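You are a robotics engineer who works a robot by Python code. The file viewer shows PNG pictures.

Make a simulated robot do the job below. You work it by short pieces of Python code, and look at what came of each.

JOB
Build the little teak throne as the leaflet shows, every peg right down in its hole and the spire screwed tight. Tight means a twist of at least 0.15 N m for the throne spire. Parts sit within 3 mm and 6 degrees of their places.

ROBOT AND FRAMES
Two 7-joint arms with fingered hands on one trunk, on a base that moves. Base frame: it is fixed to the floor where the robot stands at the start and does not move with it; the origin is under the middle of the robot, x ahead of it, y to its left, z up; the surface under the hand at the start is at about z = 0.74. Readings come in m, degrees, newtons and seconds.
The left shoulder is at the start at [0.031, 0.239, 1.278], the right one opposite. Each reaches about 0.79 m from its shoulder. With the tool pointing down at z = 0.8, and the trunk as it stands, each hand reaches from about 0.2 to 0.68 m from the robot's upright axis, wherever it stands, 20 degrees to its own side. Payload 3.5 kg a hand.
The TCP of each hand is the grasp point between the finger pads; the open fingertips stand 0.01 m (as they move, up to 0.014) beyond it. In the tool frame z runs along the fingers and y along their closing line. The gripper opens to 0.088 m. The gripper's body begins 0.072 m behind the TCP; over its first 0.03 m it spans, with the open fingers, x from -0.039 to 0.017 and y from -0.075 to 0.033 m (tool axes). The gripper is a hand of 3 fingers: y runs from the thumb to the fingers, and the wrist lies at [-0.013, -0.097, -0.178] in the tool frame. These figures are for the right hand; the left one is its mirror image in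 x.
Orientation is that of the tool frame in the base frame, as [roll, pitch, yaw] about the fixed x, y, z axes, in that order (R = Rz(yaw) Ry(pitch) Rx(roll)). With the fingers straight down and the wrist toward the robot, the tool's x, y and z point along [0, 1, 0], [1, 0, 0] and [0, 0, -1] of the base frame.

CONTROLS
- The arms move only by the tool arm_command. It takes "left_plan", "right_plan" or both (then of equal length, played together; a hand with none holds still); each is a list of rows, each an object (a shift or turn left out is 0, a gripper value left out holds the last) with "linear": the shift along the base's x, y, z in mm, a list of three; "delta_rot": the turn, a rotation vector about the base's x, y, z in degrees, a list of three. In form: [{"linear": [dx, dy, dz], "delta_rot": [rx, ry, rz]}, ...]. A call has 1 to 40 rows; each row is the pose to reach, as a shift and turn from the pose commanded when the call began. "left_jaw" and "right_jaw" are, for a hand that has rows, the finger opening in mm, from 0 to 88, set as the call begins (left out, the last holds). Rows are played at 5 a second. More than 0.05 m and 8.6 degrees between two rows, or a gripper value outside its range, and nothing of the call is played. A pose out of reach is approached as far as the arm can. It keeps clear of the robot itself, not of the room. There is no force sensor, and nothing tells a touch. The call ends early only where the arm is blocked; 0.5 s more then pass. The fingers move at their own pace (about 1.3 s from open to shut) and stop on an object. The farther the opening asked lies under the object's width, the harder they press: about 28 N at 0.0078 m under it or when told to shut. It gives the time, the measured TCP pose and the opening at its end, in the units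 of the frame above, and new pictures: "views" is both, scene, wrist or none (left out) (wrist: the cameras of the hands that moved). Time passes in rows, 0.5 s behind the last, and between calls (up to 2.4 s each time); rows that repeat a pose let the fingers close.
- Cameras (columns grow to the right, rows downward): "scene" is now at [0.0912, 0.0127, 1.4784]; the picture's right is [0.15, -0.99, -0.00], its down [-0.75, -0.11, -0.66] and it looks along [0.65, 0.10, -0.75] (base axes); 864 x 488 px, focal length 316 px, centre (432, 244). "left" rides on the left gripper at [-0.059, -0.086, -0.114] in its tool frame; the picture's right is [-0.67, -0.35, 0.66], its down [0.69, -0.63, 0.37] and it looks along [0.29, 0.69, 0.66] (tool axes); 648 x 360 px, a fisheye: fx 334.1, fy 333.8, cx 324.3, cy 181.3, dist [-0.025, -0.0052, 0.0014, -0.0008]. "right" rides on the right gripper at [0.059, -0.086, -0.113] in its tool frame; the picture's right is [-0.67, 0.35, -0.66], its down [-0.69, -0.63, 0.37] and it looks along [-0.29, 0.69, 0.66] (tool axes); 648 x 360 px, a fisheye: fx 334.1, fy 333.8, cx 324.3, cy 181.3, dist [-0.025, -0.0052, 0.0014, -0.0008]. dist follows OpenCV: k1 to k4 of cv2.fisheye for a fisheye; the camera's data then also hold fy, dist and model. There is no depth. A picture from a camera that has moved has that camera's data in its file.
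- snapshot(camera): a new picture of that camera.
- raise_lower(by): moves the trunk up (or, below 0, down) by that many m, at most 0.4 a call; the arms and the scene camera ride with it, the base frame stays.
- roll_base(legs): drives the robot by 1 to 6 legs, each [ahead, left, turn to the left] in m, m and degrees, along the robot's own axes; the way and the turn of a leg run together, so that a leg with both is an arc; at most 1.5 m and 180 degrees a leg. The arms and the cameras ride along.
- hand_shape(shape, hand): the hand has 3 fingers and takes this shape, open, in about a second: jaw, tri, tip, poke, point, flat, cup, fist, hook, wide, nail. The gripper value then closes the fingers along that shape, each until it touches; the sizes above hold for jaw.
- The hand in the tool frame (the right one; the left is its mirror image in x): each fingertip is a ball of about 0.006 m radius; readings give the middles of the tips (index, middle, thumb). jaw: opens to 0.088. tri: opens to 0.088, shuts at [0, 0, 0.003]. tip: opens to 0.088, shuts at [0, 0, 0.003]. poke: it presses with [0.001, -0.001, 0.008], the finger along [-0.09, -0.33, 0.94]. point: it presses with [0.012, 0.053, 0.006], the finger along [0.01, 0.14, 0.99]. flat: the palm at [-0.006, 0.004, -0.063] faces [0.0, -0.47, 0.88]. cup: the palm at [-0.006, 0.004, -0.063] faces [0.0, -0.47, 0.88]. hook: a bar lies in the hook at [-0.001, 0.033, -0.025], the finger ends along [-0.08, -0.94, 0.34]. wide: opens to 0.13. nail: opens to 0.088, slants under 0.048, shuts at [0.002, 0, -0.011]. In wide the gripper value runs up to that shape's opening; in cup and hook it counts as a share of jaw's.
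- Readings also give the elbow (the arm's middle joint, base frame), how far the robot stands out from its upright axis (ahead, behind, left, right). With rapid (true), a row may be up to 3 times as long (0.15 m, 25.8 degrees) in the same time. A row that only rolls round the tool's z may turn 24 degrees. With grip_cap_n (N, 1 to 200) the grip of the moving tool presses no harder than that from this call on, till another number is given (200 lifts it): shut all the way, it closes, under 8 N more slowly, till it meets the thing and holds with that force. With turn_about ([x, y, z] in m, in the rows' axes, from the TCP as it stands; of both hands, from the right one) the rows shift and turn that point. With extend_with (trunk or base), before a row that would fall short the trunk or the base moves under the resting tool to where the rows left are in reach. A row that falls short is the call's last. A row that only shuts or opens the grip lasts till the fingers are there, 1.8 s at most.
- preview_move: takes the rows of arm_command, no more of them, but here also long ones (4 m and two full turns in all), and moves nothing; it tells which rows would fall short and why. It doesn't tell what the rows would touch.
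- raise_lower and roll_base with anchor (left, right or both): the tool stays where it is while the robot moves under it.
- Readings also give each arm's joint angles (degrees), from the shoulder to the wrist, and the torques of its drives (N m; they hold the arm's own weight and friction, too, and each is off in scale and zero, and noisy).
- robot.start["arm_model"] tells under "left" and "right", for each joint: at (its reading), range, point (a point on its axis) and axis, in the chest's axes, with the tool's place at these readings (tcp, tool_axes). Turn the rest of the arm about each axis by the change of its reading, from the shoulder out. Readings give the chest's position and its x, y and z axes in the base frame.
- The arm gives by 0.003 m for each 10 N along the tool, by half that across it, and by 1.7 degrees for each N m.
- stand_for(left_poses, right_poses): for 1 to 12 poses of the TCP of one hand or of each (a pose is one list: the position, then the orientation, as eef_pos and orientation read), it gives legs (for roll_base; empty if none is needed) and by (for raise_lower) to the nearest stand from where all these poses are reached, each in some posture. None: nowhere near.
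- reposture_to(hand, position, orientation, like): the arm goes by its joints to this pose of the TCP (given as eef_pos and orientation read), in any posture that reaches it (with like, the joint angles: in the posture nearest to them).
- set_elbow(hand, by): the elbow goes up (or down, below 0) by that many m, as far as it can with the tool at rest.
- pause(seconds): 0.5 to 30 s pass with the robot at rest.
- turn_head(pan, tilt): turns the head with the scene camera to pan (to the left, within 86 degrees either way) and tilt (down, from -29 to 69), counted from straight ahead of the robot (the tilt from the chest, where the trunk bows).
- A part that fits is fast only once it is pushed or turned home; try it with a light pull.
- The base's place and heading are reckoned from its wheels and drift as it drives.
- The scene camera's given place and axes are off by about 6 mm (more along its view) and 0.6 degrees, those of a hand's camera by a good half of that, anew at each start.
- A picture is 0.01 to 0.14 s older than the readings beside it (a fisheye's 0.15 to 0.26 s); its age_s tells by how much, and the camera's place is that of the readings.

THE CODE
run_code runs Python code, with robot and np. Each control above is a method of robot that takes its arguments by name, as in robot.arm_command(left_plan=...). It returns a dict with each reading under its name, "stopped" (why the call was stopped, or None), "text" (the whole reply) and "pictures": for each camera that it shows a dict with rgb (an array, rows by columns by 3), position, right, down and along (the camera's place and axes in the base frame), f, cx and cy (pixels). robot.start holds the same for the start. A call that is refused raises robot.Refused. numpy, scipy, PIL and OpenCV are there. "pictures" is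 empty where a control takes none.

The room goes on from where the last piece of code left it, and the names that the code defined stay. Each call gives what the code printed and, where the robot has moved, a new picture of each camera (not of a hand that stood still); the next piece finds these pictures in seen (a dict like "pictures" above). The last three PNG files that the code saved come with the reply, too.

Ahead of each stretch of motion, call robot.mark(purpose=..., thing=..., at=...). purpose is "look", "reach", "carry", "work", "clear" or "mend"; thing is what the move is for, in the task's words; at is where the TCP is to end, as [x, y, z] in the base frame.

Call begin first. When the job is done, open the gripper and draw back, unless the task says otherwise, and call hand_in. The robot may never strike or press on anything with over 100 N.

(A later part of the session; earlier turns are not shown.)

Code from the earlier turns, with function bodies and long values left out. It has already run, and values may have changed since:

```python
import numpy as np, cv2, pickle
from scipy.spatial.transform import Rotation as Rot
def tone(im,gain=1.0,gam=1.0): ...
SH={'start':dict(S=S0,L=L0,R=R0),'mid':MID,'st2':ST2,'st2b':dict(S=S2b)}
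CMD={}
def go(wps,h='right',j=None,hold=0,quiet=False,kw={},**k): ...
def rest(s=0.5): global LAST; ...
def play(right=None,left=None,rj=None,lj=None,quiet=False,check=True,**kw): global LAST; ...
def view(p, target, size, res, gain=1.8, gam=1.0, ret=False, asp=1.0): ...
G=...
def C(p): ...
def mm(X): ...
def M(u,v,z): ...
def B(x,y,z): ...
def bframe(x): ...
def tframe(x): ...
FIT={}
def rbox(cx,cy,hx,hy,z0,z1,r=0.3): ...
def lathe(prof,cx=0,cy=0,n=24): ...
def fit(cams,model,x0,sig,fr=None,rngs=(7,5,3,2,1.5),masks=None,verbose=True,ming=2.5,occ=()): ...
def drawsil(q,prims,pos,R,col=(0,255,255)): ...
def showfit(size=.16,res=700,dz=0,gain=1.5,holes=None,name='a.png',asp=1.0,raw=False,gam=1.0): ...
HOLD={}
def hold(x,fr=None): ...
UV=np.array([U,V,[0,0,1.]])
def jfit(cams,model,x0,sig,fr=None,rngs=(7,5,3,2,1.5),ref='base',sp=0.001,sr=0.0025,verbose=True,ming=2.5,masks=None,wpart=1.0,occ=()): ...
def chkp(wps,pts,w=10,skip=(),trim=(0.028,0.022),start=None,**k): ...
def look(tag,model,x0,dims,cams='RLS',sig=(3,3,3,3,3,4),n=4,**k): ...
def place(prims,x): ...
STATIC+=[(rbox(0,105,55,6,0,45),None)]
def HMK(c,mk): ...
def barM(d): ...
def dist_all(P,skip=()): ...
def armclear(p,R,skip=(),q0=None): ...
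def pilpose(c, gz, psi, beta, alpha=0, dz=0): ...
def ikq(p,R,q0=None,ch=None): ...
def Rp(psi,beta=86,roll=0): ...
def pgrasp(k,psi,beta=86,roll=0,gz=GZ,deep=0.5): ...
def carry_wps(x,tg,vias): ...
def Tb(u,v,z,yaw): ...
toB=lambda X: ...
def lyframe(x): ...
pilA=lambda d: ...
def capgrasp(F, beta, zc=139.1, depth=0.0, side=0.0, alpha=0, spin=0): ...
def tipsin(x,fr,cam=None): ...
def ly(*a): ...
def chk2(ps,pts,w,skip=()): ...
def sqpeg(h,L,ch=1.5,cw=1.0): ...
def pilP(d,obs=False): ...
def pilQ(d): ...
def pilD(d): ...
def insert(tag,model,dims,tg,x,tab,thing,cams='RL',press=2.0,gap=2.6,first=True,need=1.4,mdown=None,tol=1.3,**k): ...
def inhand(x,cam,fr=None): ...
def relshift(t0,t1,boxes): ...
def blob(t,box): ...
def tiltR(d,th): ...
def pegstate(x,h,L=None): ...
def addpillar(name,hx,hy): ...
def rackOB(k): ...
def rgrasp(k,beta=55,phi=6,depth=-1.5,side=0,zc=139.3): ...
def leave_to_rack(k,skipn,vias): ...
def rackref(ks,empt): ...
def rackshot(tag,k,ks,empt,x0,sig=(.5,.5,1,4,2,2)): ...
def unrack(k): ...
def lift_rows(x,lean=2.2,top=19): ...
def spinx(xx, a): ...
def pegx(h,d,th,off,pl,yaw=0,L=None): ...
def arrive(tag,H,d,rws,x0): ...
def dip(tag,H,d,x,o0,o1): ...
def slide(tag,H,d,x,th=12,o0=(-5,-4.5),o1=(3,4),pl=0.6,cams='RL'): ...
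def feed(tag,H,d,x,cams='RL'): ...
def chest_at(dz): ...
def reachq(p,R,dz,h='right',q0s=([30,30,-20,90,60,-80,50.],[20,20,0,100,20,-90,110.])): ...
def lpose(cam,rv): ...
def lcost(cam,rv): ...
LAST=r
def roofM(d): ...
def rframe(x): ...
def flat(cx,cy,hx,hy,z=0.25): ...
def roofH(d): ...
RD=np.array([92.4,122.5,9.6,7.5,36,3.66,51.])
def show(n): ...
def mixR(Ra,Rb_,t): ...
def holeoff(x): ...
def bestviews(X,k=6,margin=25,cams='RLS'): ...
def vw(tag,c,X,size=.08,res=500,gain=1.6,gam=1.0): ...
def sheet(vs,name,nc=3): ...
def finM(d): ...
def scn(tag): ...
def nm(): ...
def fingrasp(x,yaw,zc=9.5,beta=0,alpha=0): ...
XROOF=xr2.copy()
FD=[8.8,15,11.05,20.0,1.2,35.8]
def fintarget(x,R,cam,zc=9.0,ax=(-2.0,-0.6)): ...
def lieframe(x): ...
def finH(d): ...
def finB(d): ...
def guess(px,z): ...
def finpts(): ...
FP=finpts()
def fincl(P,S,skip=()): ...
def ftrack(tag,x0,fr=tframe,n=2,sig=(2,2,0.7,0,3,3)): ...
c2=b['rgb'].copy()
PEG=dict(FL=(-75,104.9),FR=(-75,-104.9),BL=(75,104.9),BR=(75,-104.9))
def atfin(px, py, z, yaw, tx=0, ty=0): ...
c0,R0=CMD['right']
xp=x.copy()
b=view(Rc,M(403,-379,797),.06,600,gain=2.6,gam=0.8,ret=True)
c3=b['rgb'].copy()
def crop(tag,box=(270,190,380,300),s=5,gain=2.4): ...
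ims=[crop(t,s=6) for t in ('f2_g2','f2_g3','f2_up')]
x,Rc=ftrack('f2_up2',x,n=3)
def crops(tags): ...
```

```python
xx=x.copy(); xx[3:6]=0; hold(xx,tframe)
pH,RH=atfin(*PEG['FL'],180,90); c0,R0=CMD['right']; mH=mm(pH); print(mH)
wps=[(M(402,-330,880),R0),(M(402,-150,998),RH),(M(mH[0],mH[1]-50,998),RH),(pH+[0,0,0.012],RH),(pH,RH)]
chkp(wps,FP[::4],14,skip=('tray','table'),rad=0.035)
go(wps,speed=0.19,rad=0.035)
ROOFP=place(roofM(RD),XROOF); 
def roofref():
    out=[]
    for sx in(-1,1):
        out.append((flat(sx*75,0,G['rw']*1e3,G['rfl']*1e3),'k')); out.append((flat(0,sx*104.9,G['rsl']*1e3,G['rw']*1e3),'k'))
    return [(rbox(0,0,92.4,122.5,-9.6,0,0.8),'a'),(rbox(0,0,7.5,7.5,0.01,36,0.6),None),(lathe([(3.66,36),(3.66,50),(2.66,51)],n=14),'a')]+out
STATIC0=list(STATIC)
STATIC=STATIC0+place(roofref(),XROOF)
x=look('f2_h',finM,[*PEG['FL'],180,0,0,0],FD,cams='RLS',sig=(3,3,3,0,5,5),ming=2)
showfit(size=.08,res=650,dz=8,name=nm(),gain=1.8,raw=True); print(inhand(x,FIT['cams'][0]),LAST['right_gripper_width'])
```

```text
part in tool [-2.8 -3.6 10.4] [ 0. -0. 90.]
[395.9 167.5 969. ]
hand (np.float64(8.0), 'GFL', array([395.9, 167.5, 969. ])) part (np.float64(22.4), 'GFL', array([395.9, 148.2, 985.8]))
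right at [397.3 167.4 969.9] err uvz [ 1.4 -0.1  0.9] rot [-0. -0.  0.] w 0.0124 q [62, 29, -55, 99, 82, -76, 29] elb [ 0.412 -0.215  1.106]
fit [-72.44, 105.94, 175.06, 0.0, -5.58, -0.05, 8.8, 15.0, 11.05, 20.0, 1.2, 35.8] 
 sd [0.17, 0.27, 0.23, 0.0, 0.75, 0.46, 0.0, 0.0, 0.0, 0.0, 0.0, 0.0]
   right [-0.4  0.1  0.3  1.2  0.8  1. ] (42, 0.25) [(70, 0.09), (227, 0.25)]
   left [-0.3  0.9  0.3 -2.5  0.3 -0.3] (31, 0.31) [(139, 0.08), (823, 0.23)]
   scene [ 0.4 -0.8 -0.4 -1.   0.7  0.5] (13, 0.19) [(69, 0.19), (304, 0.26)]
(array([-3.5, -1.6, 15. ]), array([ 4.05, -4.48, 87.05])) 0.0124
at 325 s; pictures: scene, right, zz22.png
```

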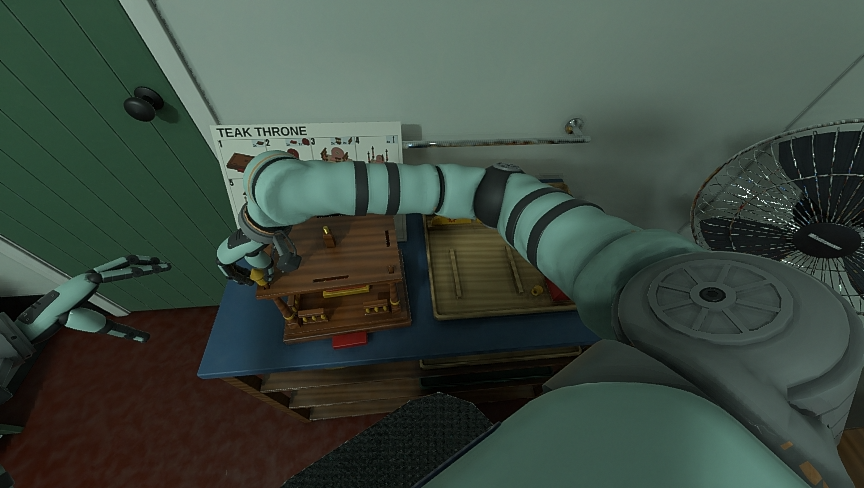

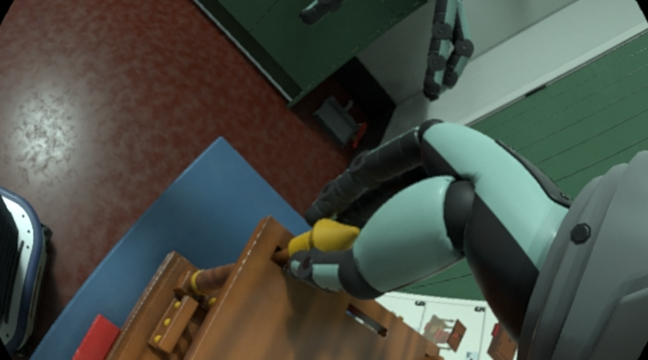

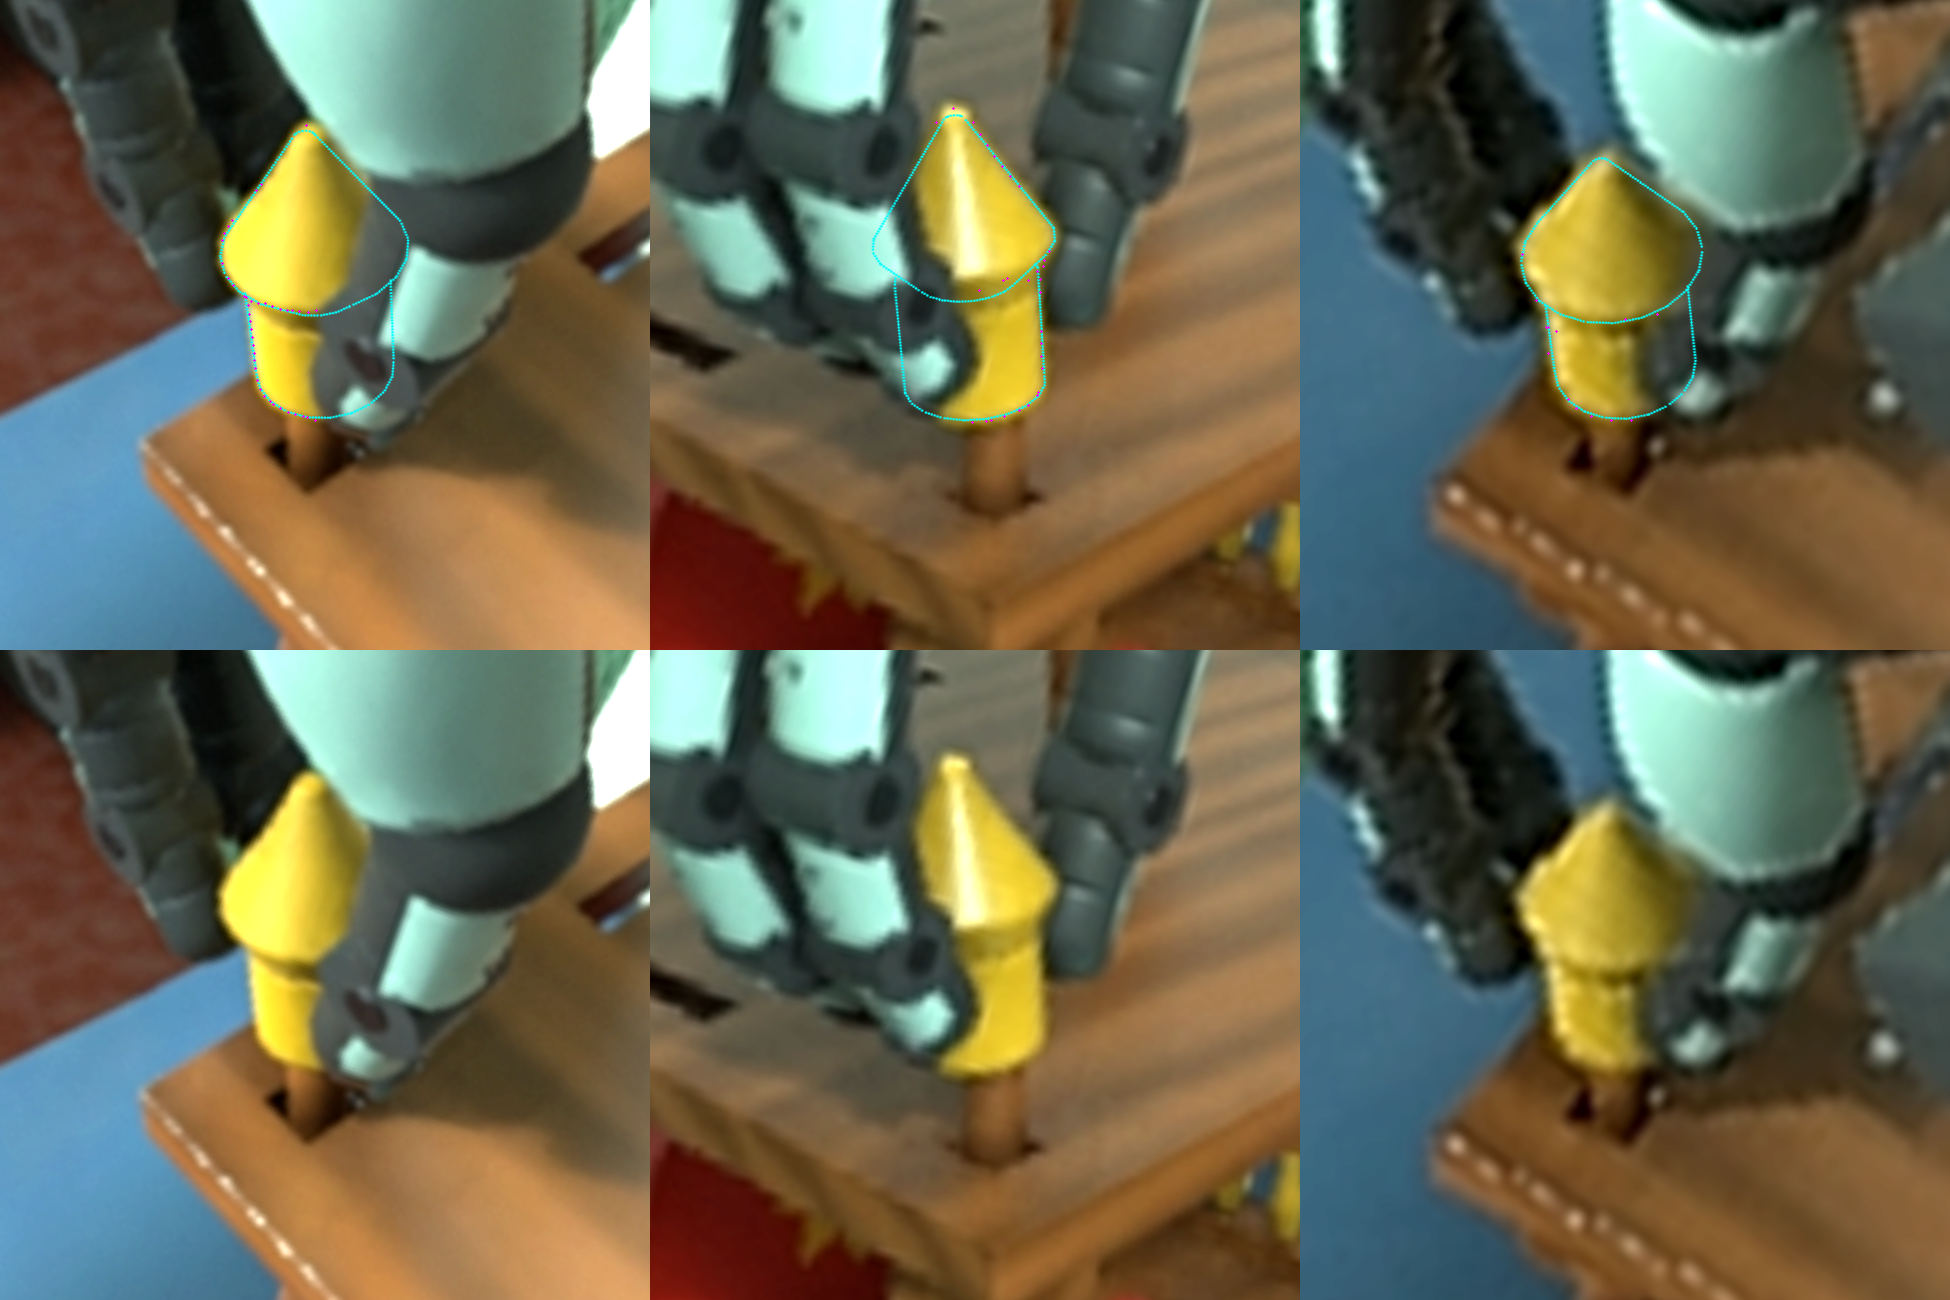

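```python
def finM(d):
    rb,hb,rf,hf,rt,ht=d[:6]
    return [(lathe([(rb,0),(rb,hb)],n=24),'g',lambda X:X[:,2]<hb-0.5),(lathe([(rb*0.85,hb),(rf,hf),(rt,ht)],n=24),'g',lambda X:X[:,2]>hb+0.5)]
o=SH['f2_h']; cams=[C(o[c]) for c in 'RLS']
x=jfit(cams,finM,np.r_[x[:6],8.8,16.5,11.05,22,1.2,37.5],[3,3,3,0,5,5,.5,0,.5,2,.4,2],sp=0.0015,sr=0.003,ming=2,rngs=(4,3,2,1.5,1.5))
showfit(size=.06,res=650,dz=15,name=nm(),gain=1.4,raw=True); print(inhand(x,FIT['cams'][0]))
```

```text
fit [-72.2, 106.12, 174.46, 0.0, -5.14, 0.08, 8.8, 16.5, 11.25, 20.61, 1.12, 37.11] 
 sd [0.44, 0.25, 0.26, 0.0, 0.63, 0.88, 0.31, 0.0, 0.25, 0.35, 0.33, 0.55]
   right [-0.4  0.1  0.2  1.   0.8  1.1] (37, 0.15) [(72, 0.1), (228, 0.22)]
   left [-0.2  1.   0.2 -2.3  0.3 -0.3] (31, 0.16) [(139, 0.08), (823, 0.23)]
   scene [ 0.5 -0.8 -0.3 -1.   0.6  0.5] (12, 0.21) [(69, 0.19), (308, 0.27)]
(array([-3.8, -1.3, 15.7]), array([ 3.82, -4.04, 87.05]))
at 325 s; pictures: zz23.png
```

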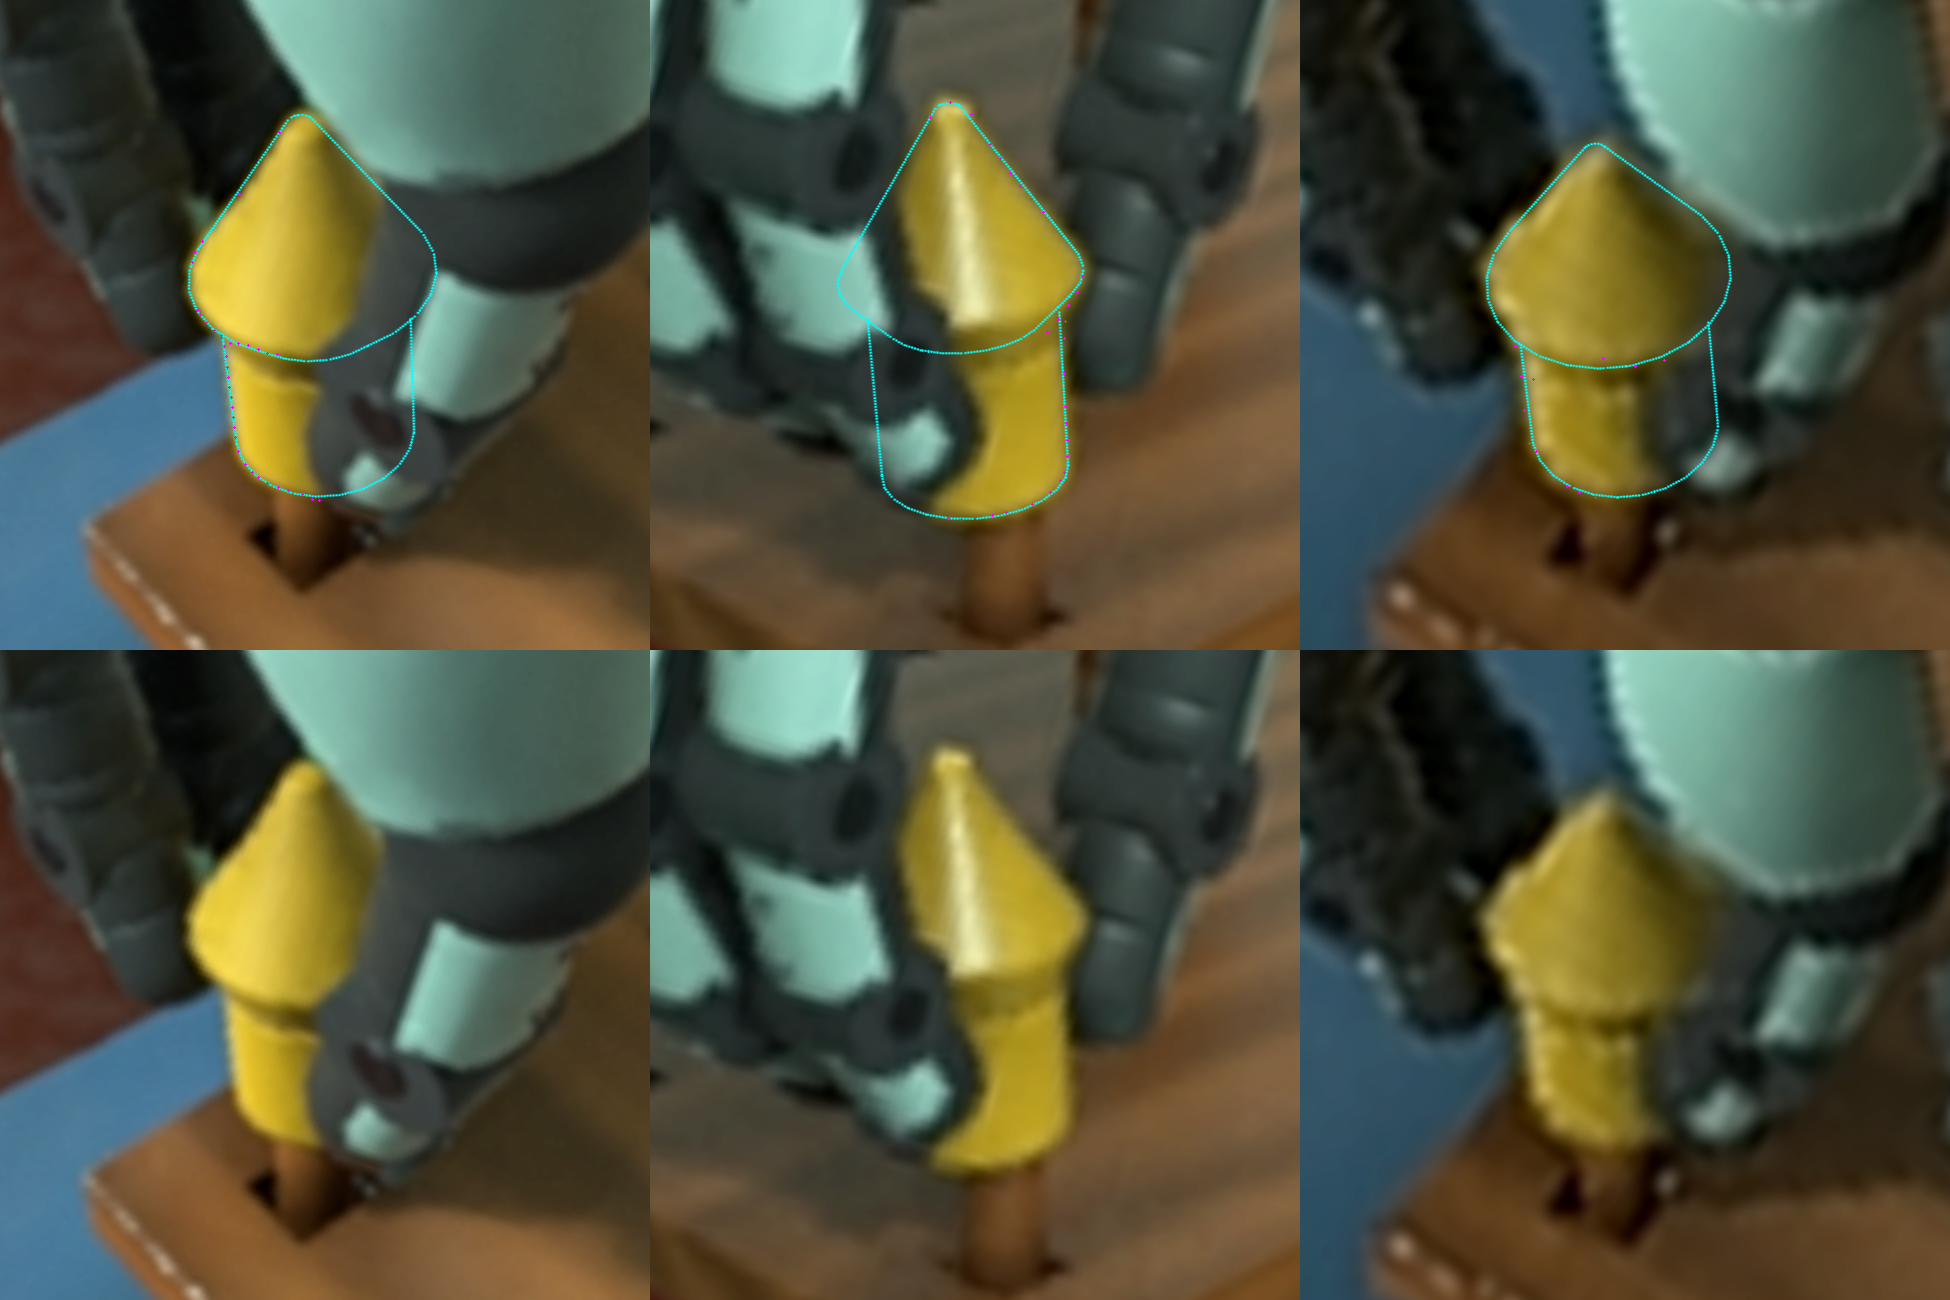

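```python
FD=[8.8,16.5,11.2,20.6,1.15,37.0]; xh=np.r_[x[:6],FD]
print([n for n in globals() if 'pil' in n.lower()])
def pegM(d): return [(lathe([(d[0],-14.0),(d[0],-d[1]),(d[2],0)],n=20),'a',lambda X:X[:,2]>-12)]
oo=SH['f1_pre']; jfit([C(oo['L']),C(oo['S'])],None,np.zeros(6),np.zeros(6),verbose=False); cL,cS=FIT['cams']
oo=SH['roof_d']; jfit([C(oo['R'])],None,np.zeros(6),np.zeros(6),verbose=False,sp=0.0015,sr=0.003); cR=FIT['cams'][0]
PT={}; vs=[]
for k,(a,b) in PEG.items():
    PT[k]=fit([cL,cS],pegM,[a,b,173.5,0,0,0,3.75,3.5,2.25],[.6,.6,.2,0,0,0,0,0,0],rngs=(2.5,2,1.5),ming=1.5)
    for c in(cL,cS):
        q=view(c,B(a,b,167),.035,480,gain=1.8,ret=True); drawsil(q,pegM(PT[k][6:]),*bframe(PT[k])); vs.append(q)
sheet(vs,nm(),4)
```

```text
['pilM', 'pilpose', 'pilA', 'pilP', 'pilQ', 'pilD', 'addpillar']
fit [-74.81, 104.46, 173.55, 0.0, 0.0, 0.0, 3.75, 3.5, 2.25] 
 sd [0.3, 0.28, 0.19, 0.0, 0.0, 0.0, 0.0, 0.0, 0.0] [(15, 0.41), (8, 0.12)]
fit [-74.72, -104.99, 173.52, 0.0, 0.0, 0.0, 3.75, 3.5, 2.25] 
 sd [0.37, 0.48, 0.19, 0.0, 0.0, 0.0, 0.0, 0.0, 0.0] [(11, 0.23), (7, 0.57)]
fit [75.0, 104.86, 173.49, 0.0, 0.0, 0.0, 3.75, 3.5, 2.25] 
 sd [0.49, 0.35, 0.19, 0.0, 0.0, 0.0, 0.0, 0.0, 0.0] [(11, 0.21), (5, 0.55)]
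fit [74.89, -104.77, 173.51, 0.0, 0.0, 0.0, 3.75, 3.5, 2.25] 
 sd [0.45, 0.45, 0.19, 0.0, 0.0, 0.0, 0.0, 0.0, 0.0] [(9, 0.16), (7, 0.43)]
at 325 s; pictures: zz24.png
```

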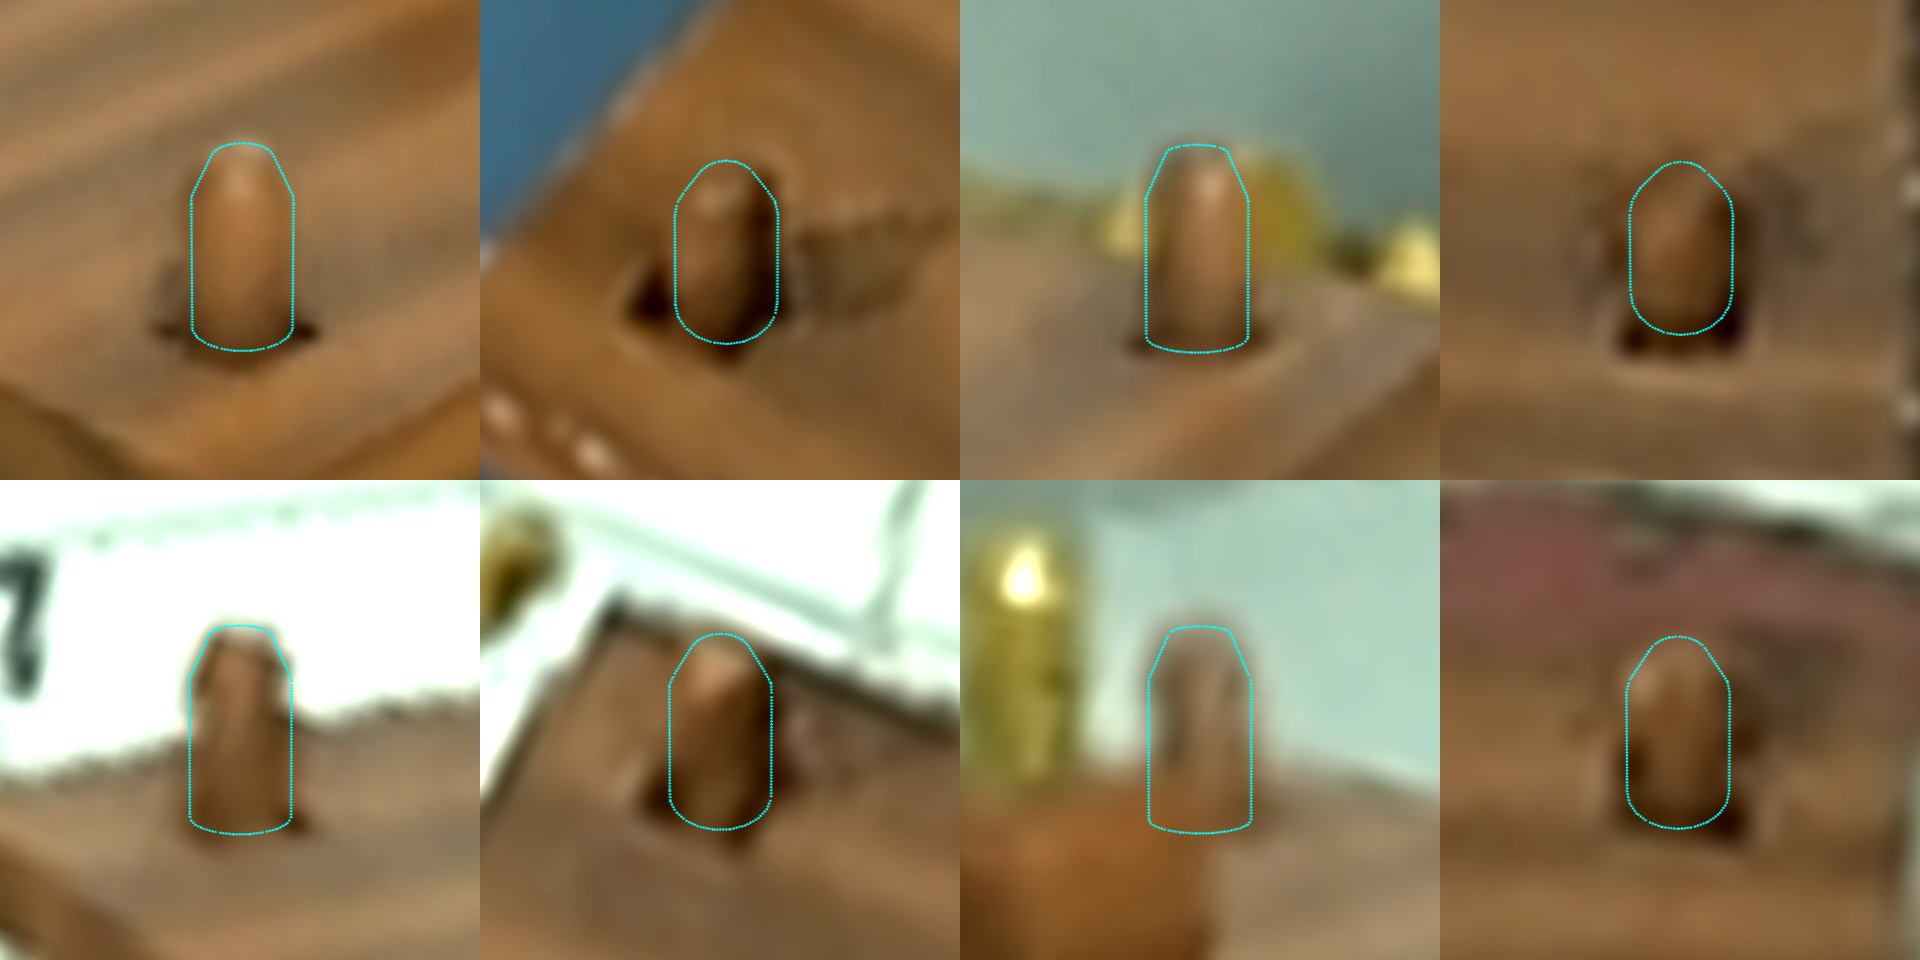

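```python
hold(xh)
def curyaw(): 
    y=UV@CMD['right'][1][:,1]; return np.degrees(np.arctan2(y[1],y[0]))
def atf(px,py,z,tx=0,ty=0):
    # smallest turn from the present hand pose that sets the held part's axis upright
    R0=CMD['right'][1]; w=R0@HOLD['R'][:,2]; zb=bframe([0,0,0,0,tx,ty])[1][:,2]; ax=np.cross(w,zb); s=np.linalg.norm(ax)
    R=Rot.from_rotvec(ax/max(s,1e-9)*np.arctan2(s,w@zb)).as_matrix()@R0
    return B(px,py,z)-R@HOLD['p'],R
play(right=[atf(-72.8,105.8,175.8,-4,0),atf(-74.2,105.1,176.2,-1.5,0),atf(-75,104.8,176)])
x=look('f2_h2',finM,[-75,104.8,176,0,0,0],FD,cams='RLS',sig=(2,2,2,0,4,4),ming=2,rngs=(5,3,2,1.5))
showfit(size=.06,res=650,dz=10,name=nm(),gain=1.4); print(inhand(x,FIT['cams'][0]))
```

```text
part in tool [-5.6 -2.2 16. ] [ 4.  -4.  87.2]
right at [394.  163.6 970.9] err uvz [ 0.8 -1.   0.2] rot [-0.2 -0.2 -0.3] w 0.0124 q [58, 31, -53, 102, 78, -72, 27] elb [ 0.41  -0.231  1.092]
fit [-75.23, 104.9, 176.04, 0.0, -0.47, -0.04, 8.8, 16.5, 11.2, 20.6, 1.15, 37.0] 
 sd [0.16, 0.27, 0.19, 0.0, 0.75, 0.42, 0.0, 0.0, 0.0, 0.0, 0.0, 0.0]
   right [ 1.2  1.1 -0.7  0.7 -0.7  1.1] (36, 0.11) [(70, 0.19), (237, 0.21)]
   left [-0.4  1.   0.4 -2.5  0.3 -0.4] (27, 0.17) [(135, 0.1), (831, 0.21)]
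   scene [ 0.5 -0.7 -0.4 -0.7  0.5  0.2] (16, 0.09) [(72, 0.18), (304, 0.27)]
(array([-3.9, -1.1, 15.9]), array([ 4.04, -4.37, 87.01]))
at 326 s; pictures: scene, right, zz25.png
```

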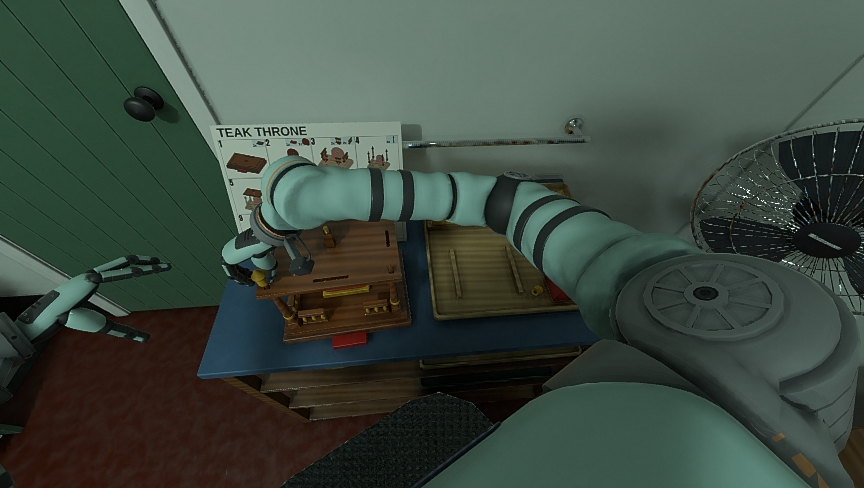

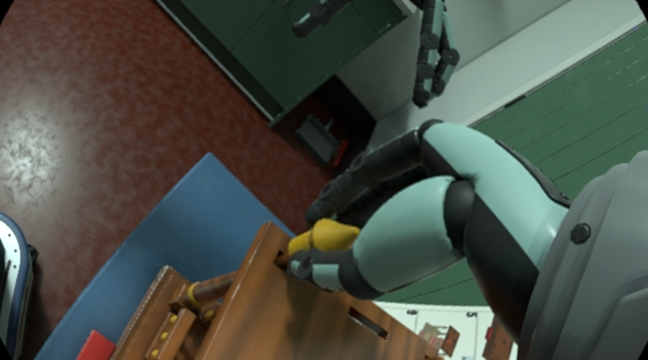

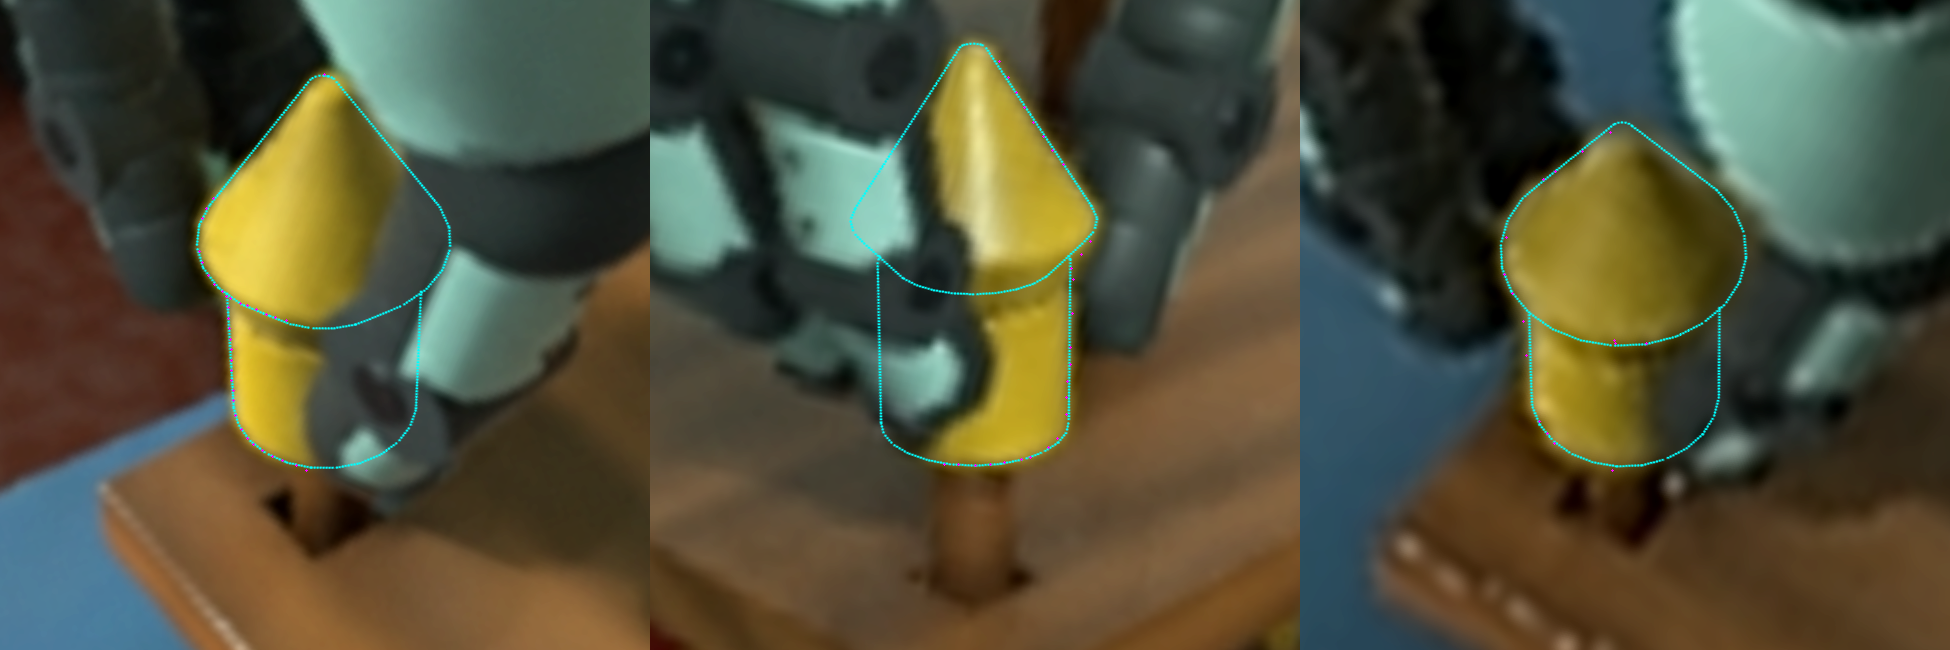

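```python
hold(x); t0=np.array(LAST['right_joint torques'])
play(right=[atf(-75,104.8,z) for z in(175.3,173.5,171,168.5,167.3)])
x=look('f2_i',finM,[-75,104.8,167.5,0,0,0],FD,cams='RLS',sig=(2,2,3,0,4,4),ming=2,rngs=(7,5,3,2,1.5))
showfit(size=.06,res=650,dz=10,name=nm(),gain=1.4); print(inhand(x,FIT['cams'][0]),t0,LAST['right_joint torques'])
```

```text
part in tool [-5.3 -2.1 15.9] [ 4.3 -4.5 87.2]
right at [394.8 164.2 962.6] err uvz [ 1.3 -0.2  0.6] rot [-0.2 -0.2 -0.2] w 0.0124 q [57, 31, -54, 102, 77, -71, 26] elb [ 0.405 -0.234  1.088]
fit [-74.62, 104.42, 167.26, 0.0, 0.25, -0.08, 8.8, 16.5, 11.2, 20.6, 1.15, 37.0] 
 sd [0.16, 0.24, 0.19, 0.0, 0.55, 0.4, 0.0, 0.0, 0.0, 0.0, 0.0, 0.0]
   right [-0.4  1.7  0.4  3.1 -1.7  1.4] (40, 0.13) [(73, 0.15), (254, 0.27)]
   left [-0.2  0.9  0.3 -2.6  0.2 -0.3] (29, 0.13) [(135, 0.09), (818, 0.23)]
   scene [ 0.6 -0.5 -0.1 -0.6  0.3  0.1] (16, 0.12) [(70, 0.16), (293, 0.28)]
(array([-3.8, -1.1, 15.8]), array([ 3.84, -4.19, 87.01])) [ 1.272e+01  2.060e+00  5.440e+00  2.520e+00 -1.000e-02  3.400e-01
  1.200e-01] [12.7, 2.31, 5.26, 2.52, 0.02, 0.39, 0.11]
at 328 s; pictures: scene, right, zz26.png
```

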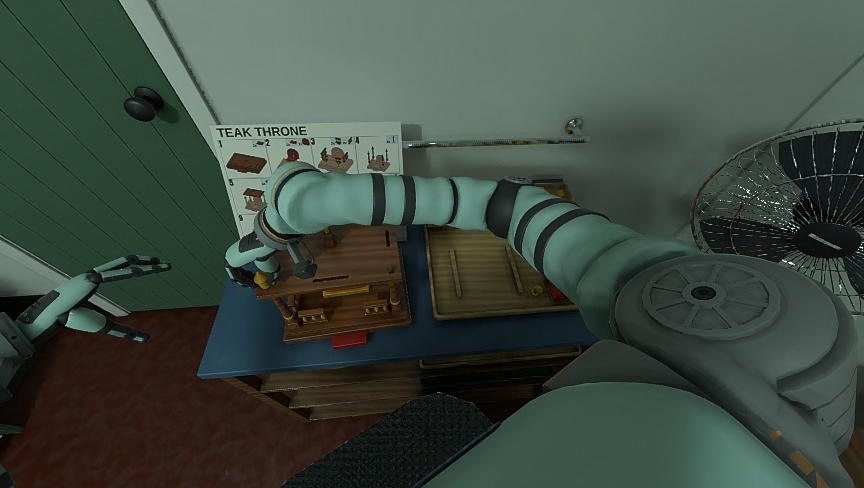

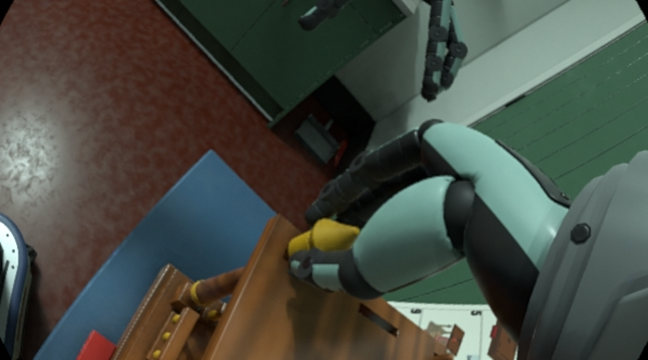

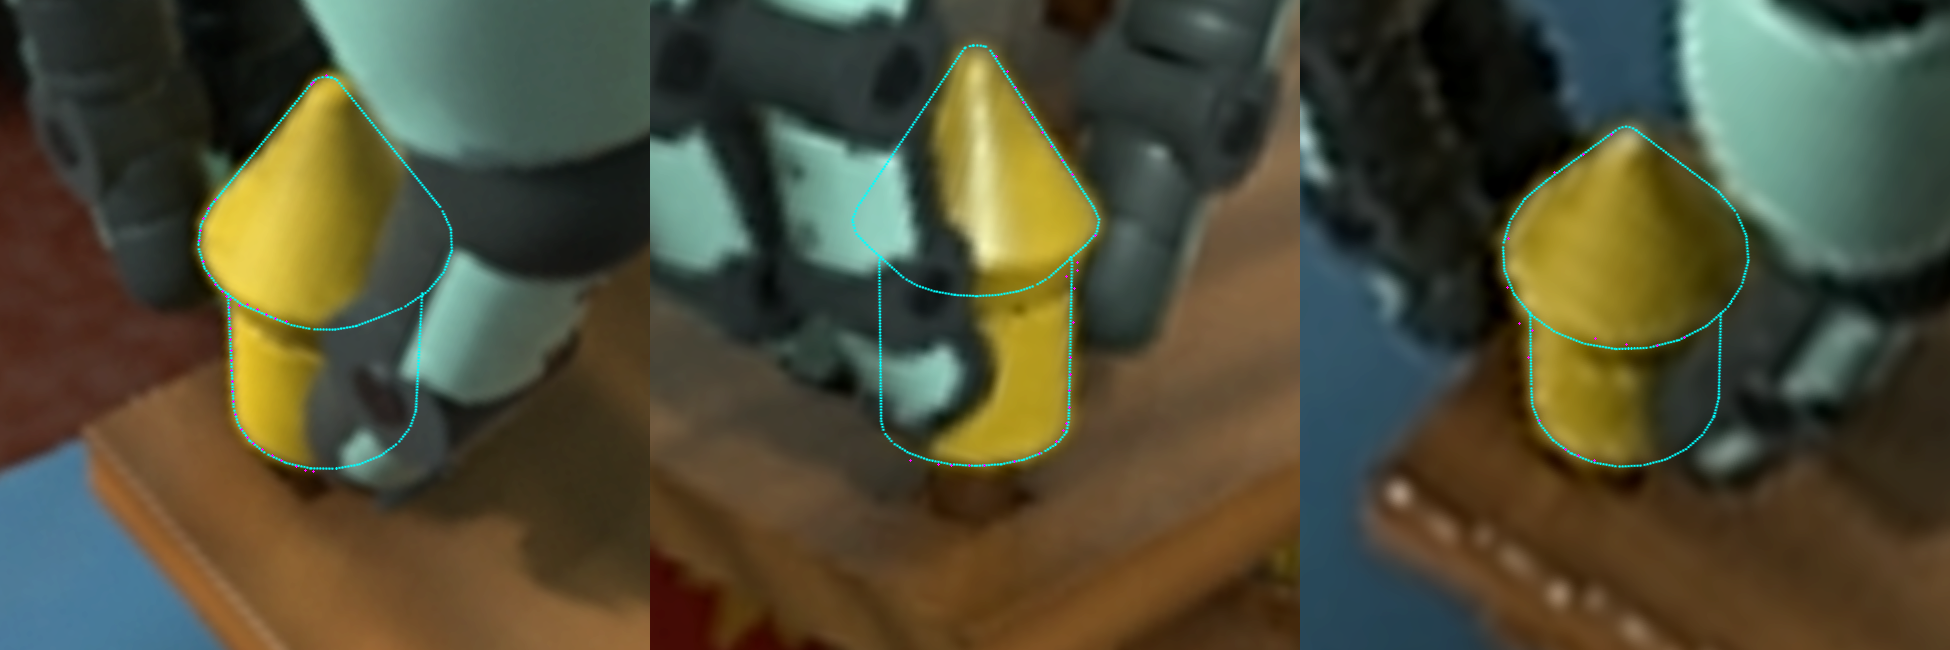

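```python
c0,R0=CMD['right']; robot.mark(purpose="work",thing="finial",at=(c0-[0,0,0.008]).tolist())
go([(c0-[0,0,(x[2]-159.3+1.5)/1000],R0)],speed=0.02,n=4)
x=look('f2_d',finM,[-75,104.8,159.5,0,0,0],FD,cams='RLS',sig=(2,2,3,0,4,4),ming=2,rngs=(6,4,3,2,1.5))
showfit(size=.06,res=650,dz=10,name=nm(),gain=1.4,raw=True); print(inhand(x,FIT['cams'][0]),LAST['right_joint torques'])
```

```text
right at [394.9 163.7 954.8] err uvz [ 1.4 -0.7  2.3] rot [-0.1 -0.3 -0.2] w 0.0123 q [56, 30, -54, 101, 76, -70, 25] elb [ 0.405 -0.235  1.082]
fit [-74.71, 104.35, 159.8, 0.0, 0.26, -0.45, 8.8, 16.5, 11.2, 20.6, 1.15, 37.0] 
 sd [0.17, 0.25, 0.2, 0.0, 0.53, 0.47, 0.0, 0.0, 0.0, 0.0, 0.0, 0.0]
   right [-0.2  1.8  1.   1.9 -1.   2.8] (42, 0.12) [(75, 0.11), (266, 0.22)]
   left [-0.6  1.1  0.5 -2.2  0.9 -0.5] (26, 0.22) [(138, 0.09), (811, 0.22)]
   scene [ 0.6 -0.6  0.2 -0.8  0.3  0.3] (20, 0.16) [(66, 0.21), (280, 0.28)]
(array([-3.9, -1.1, 14.3]), array([ 3.48, -4.52, 87.06])) [12.05, 2.09, 5.2, 2.6, 0.04, 0.35, 0.14]
at 330 s; pictures: scene, right, zz27.png
```

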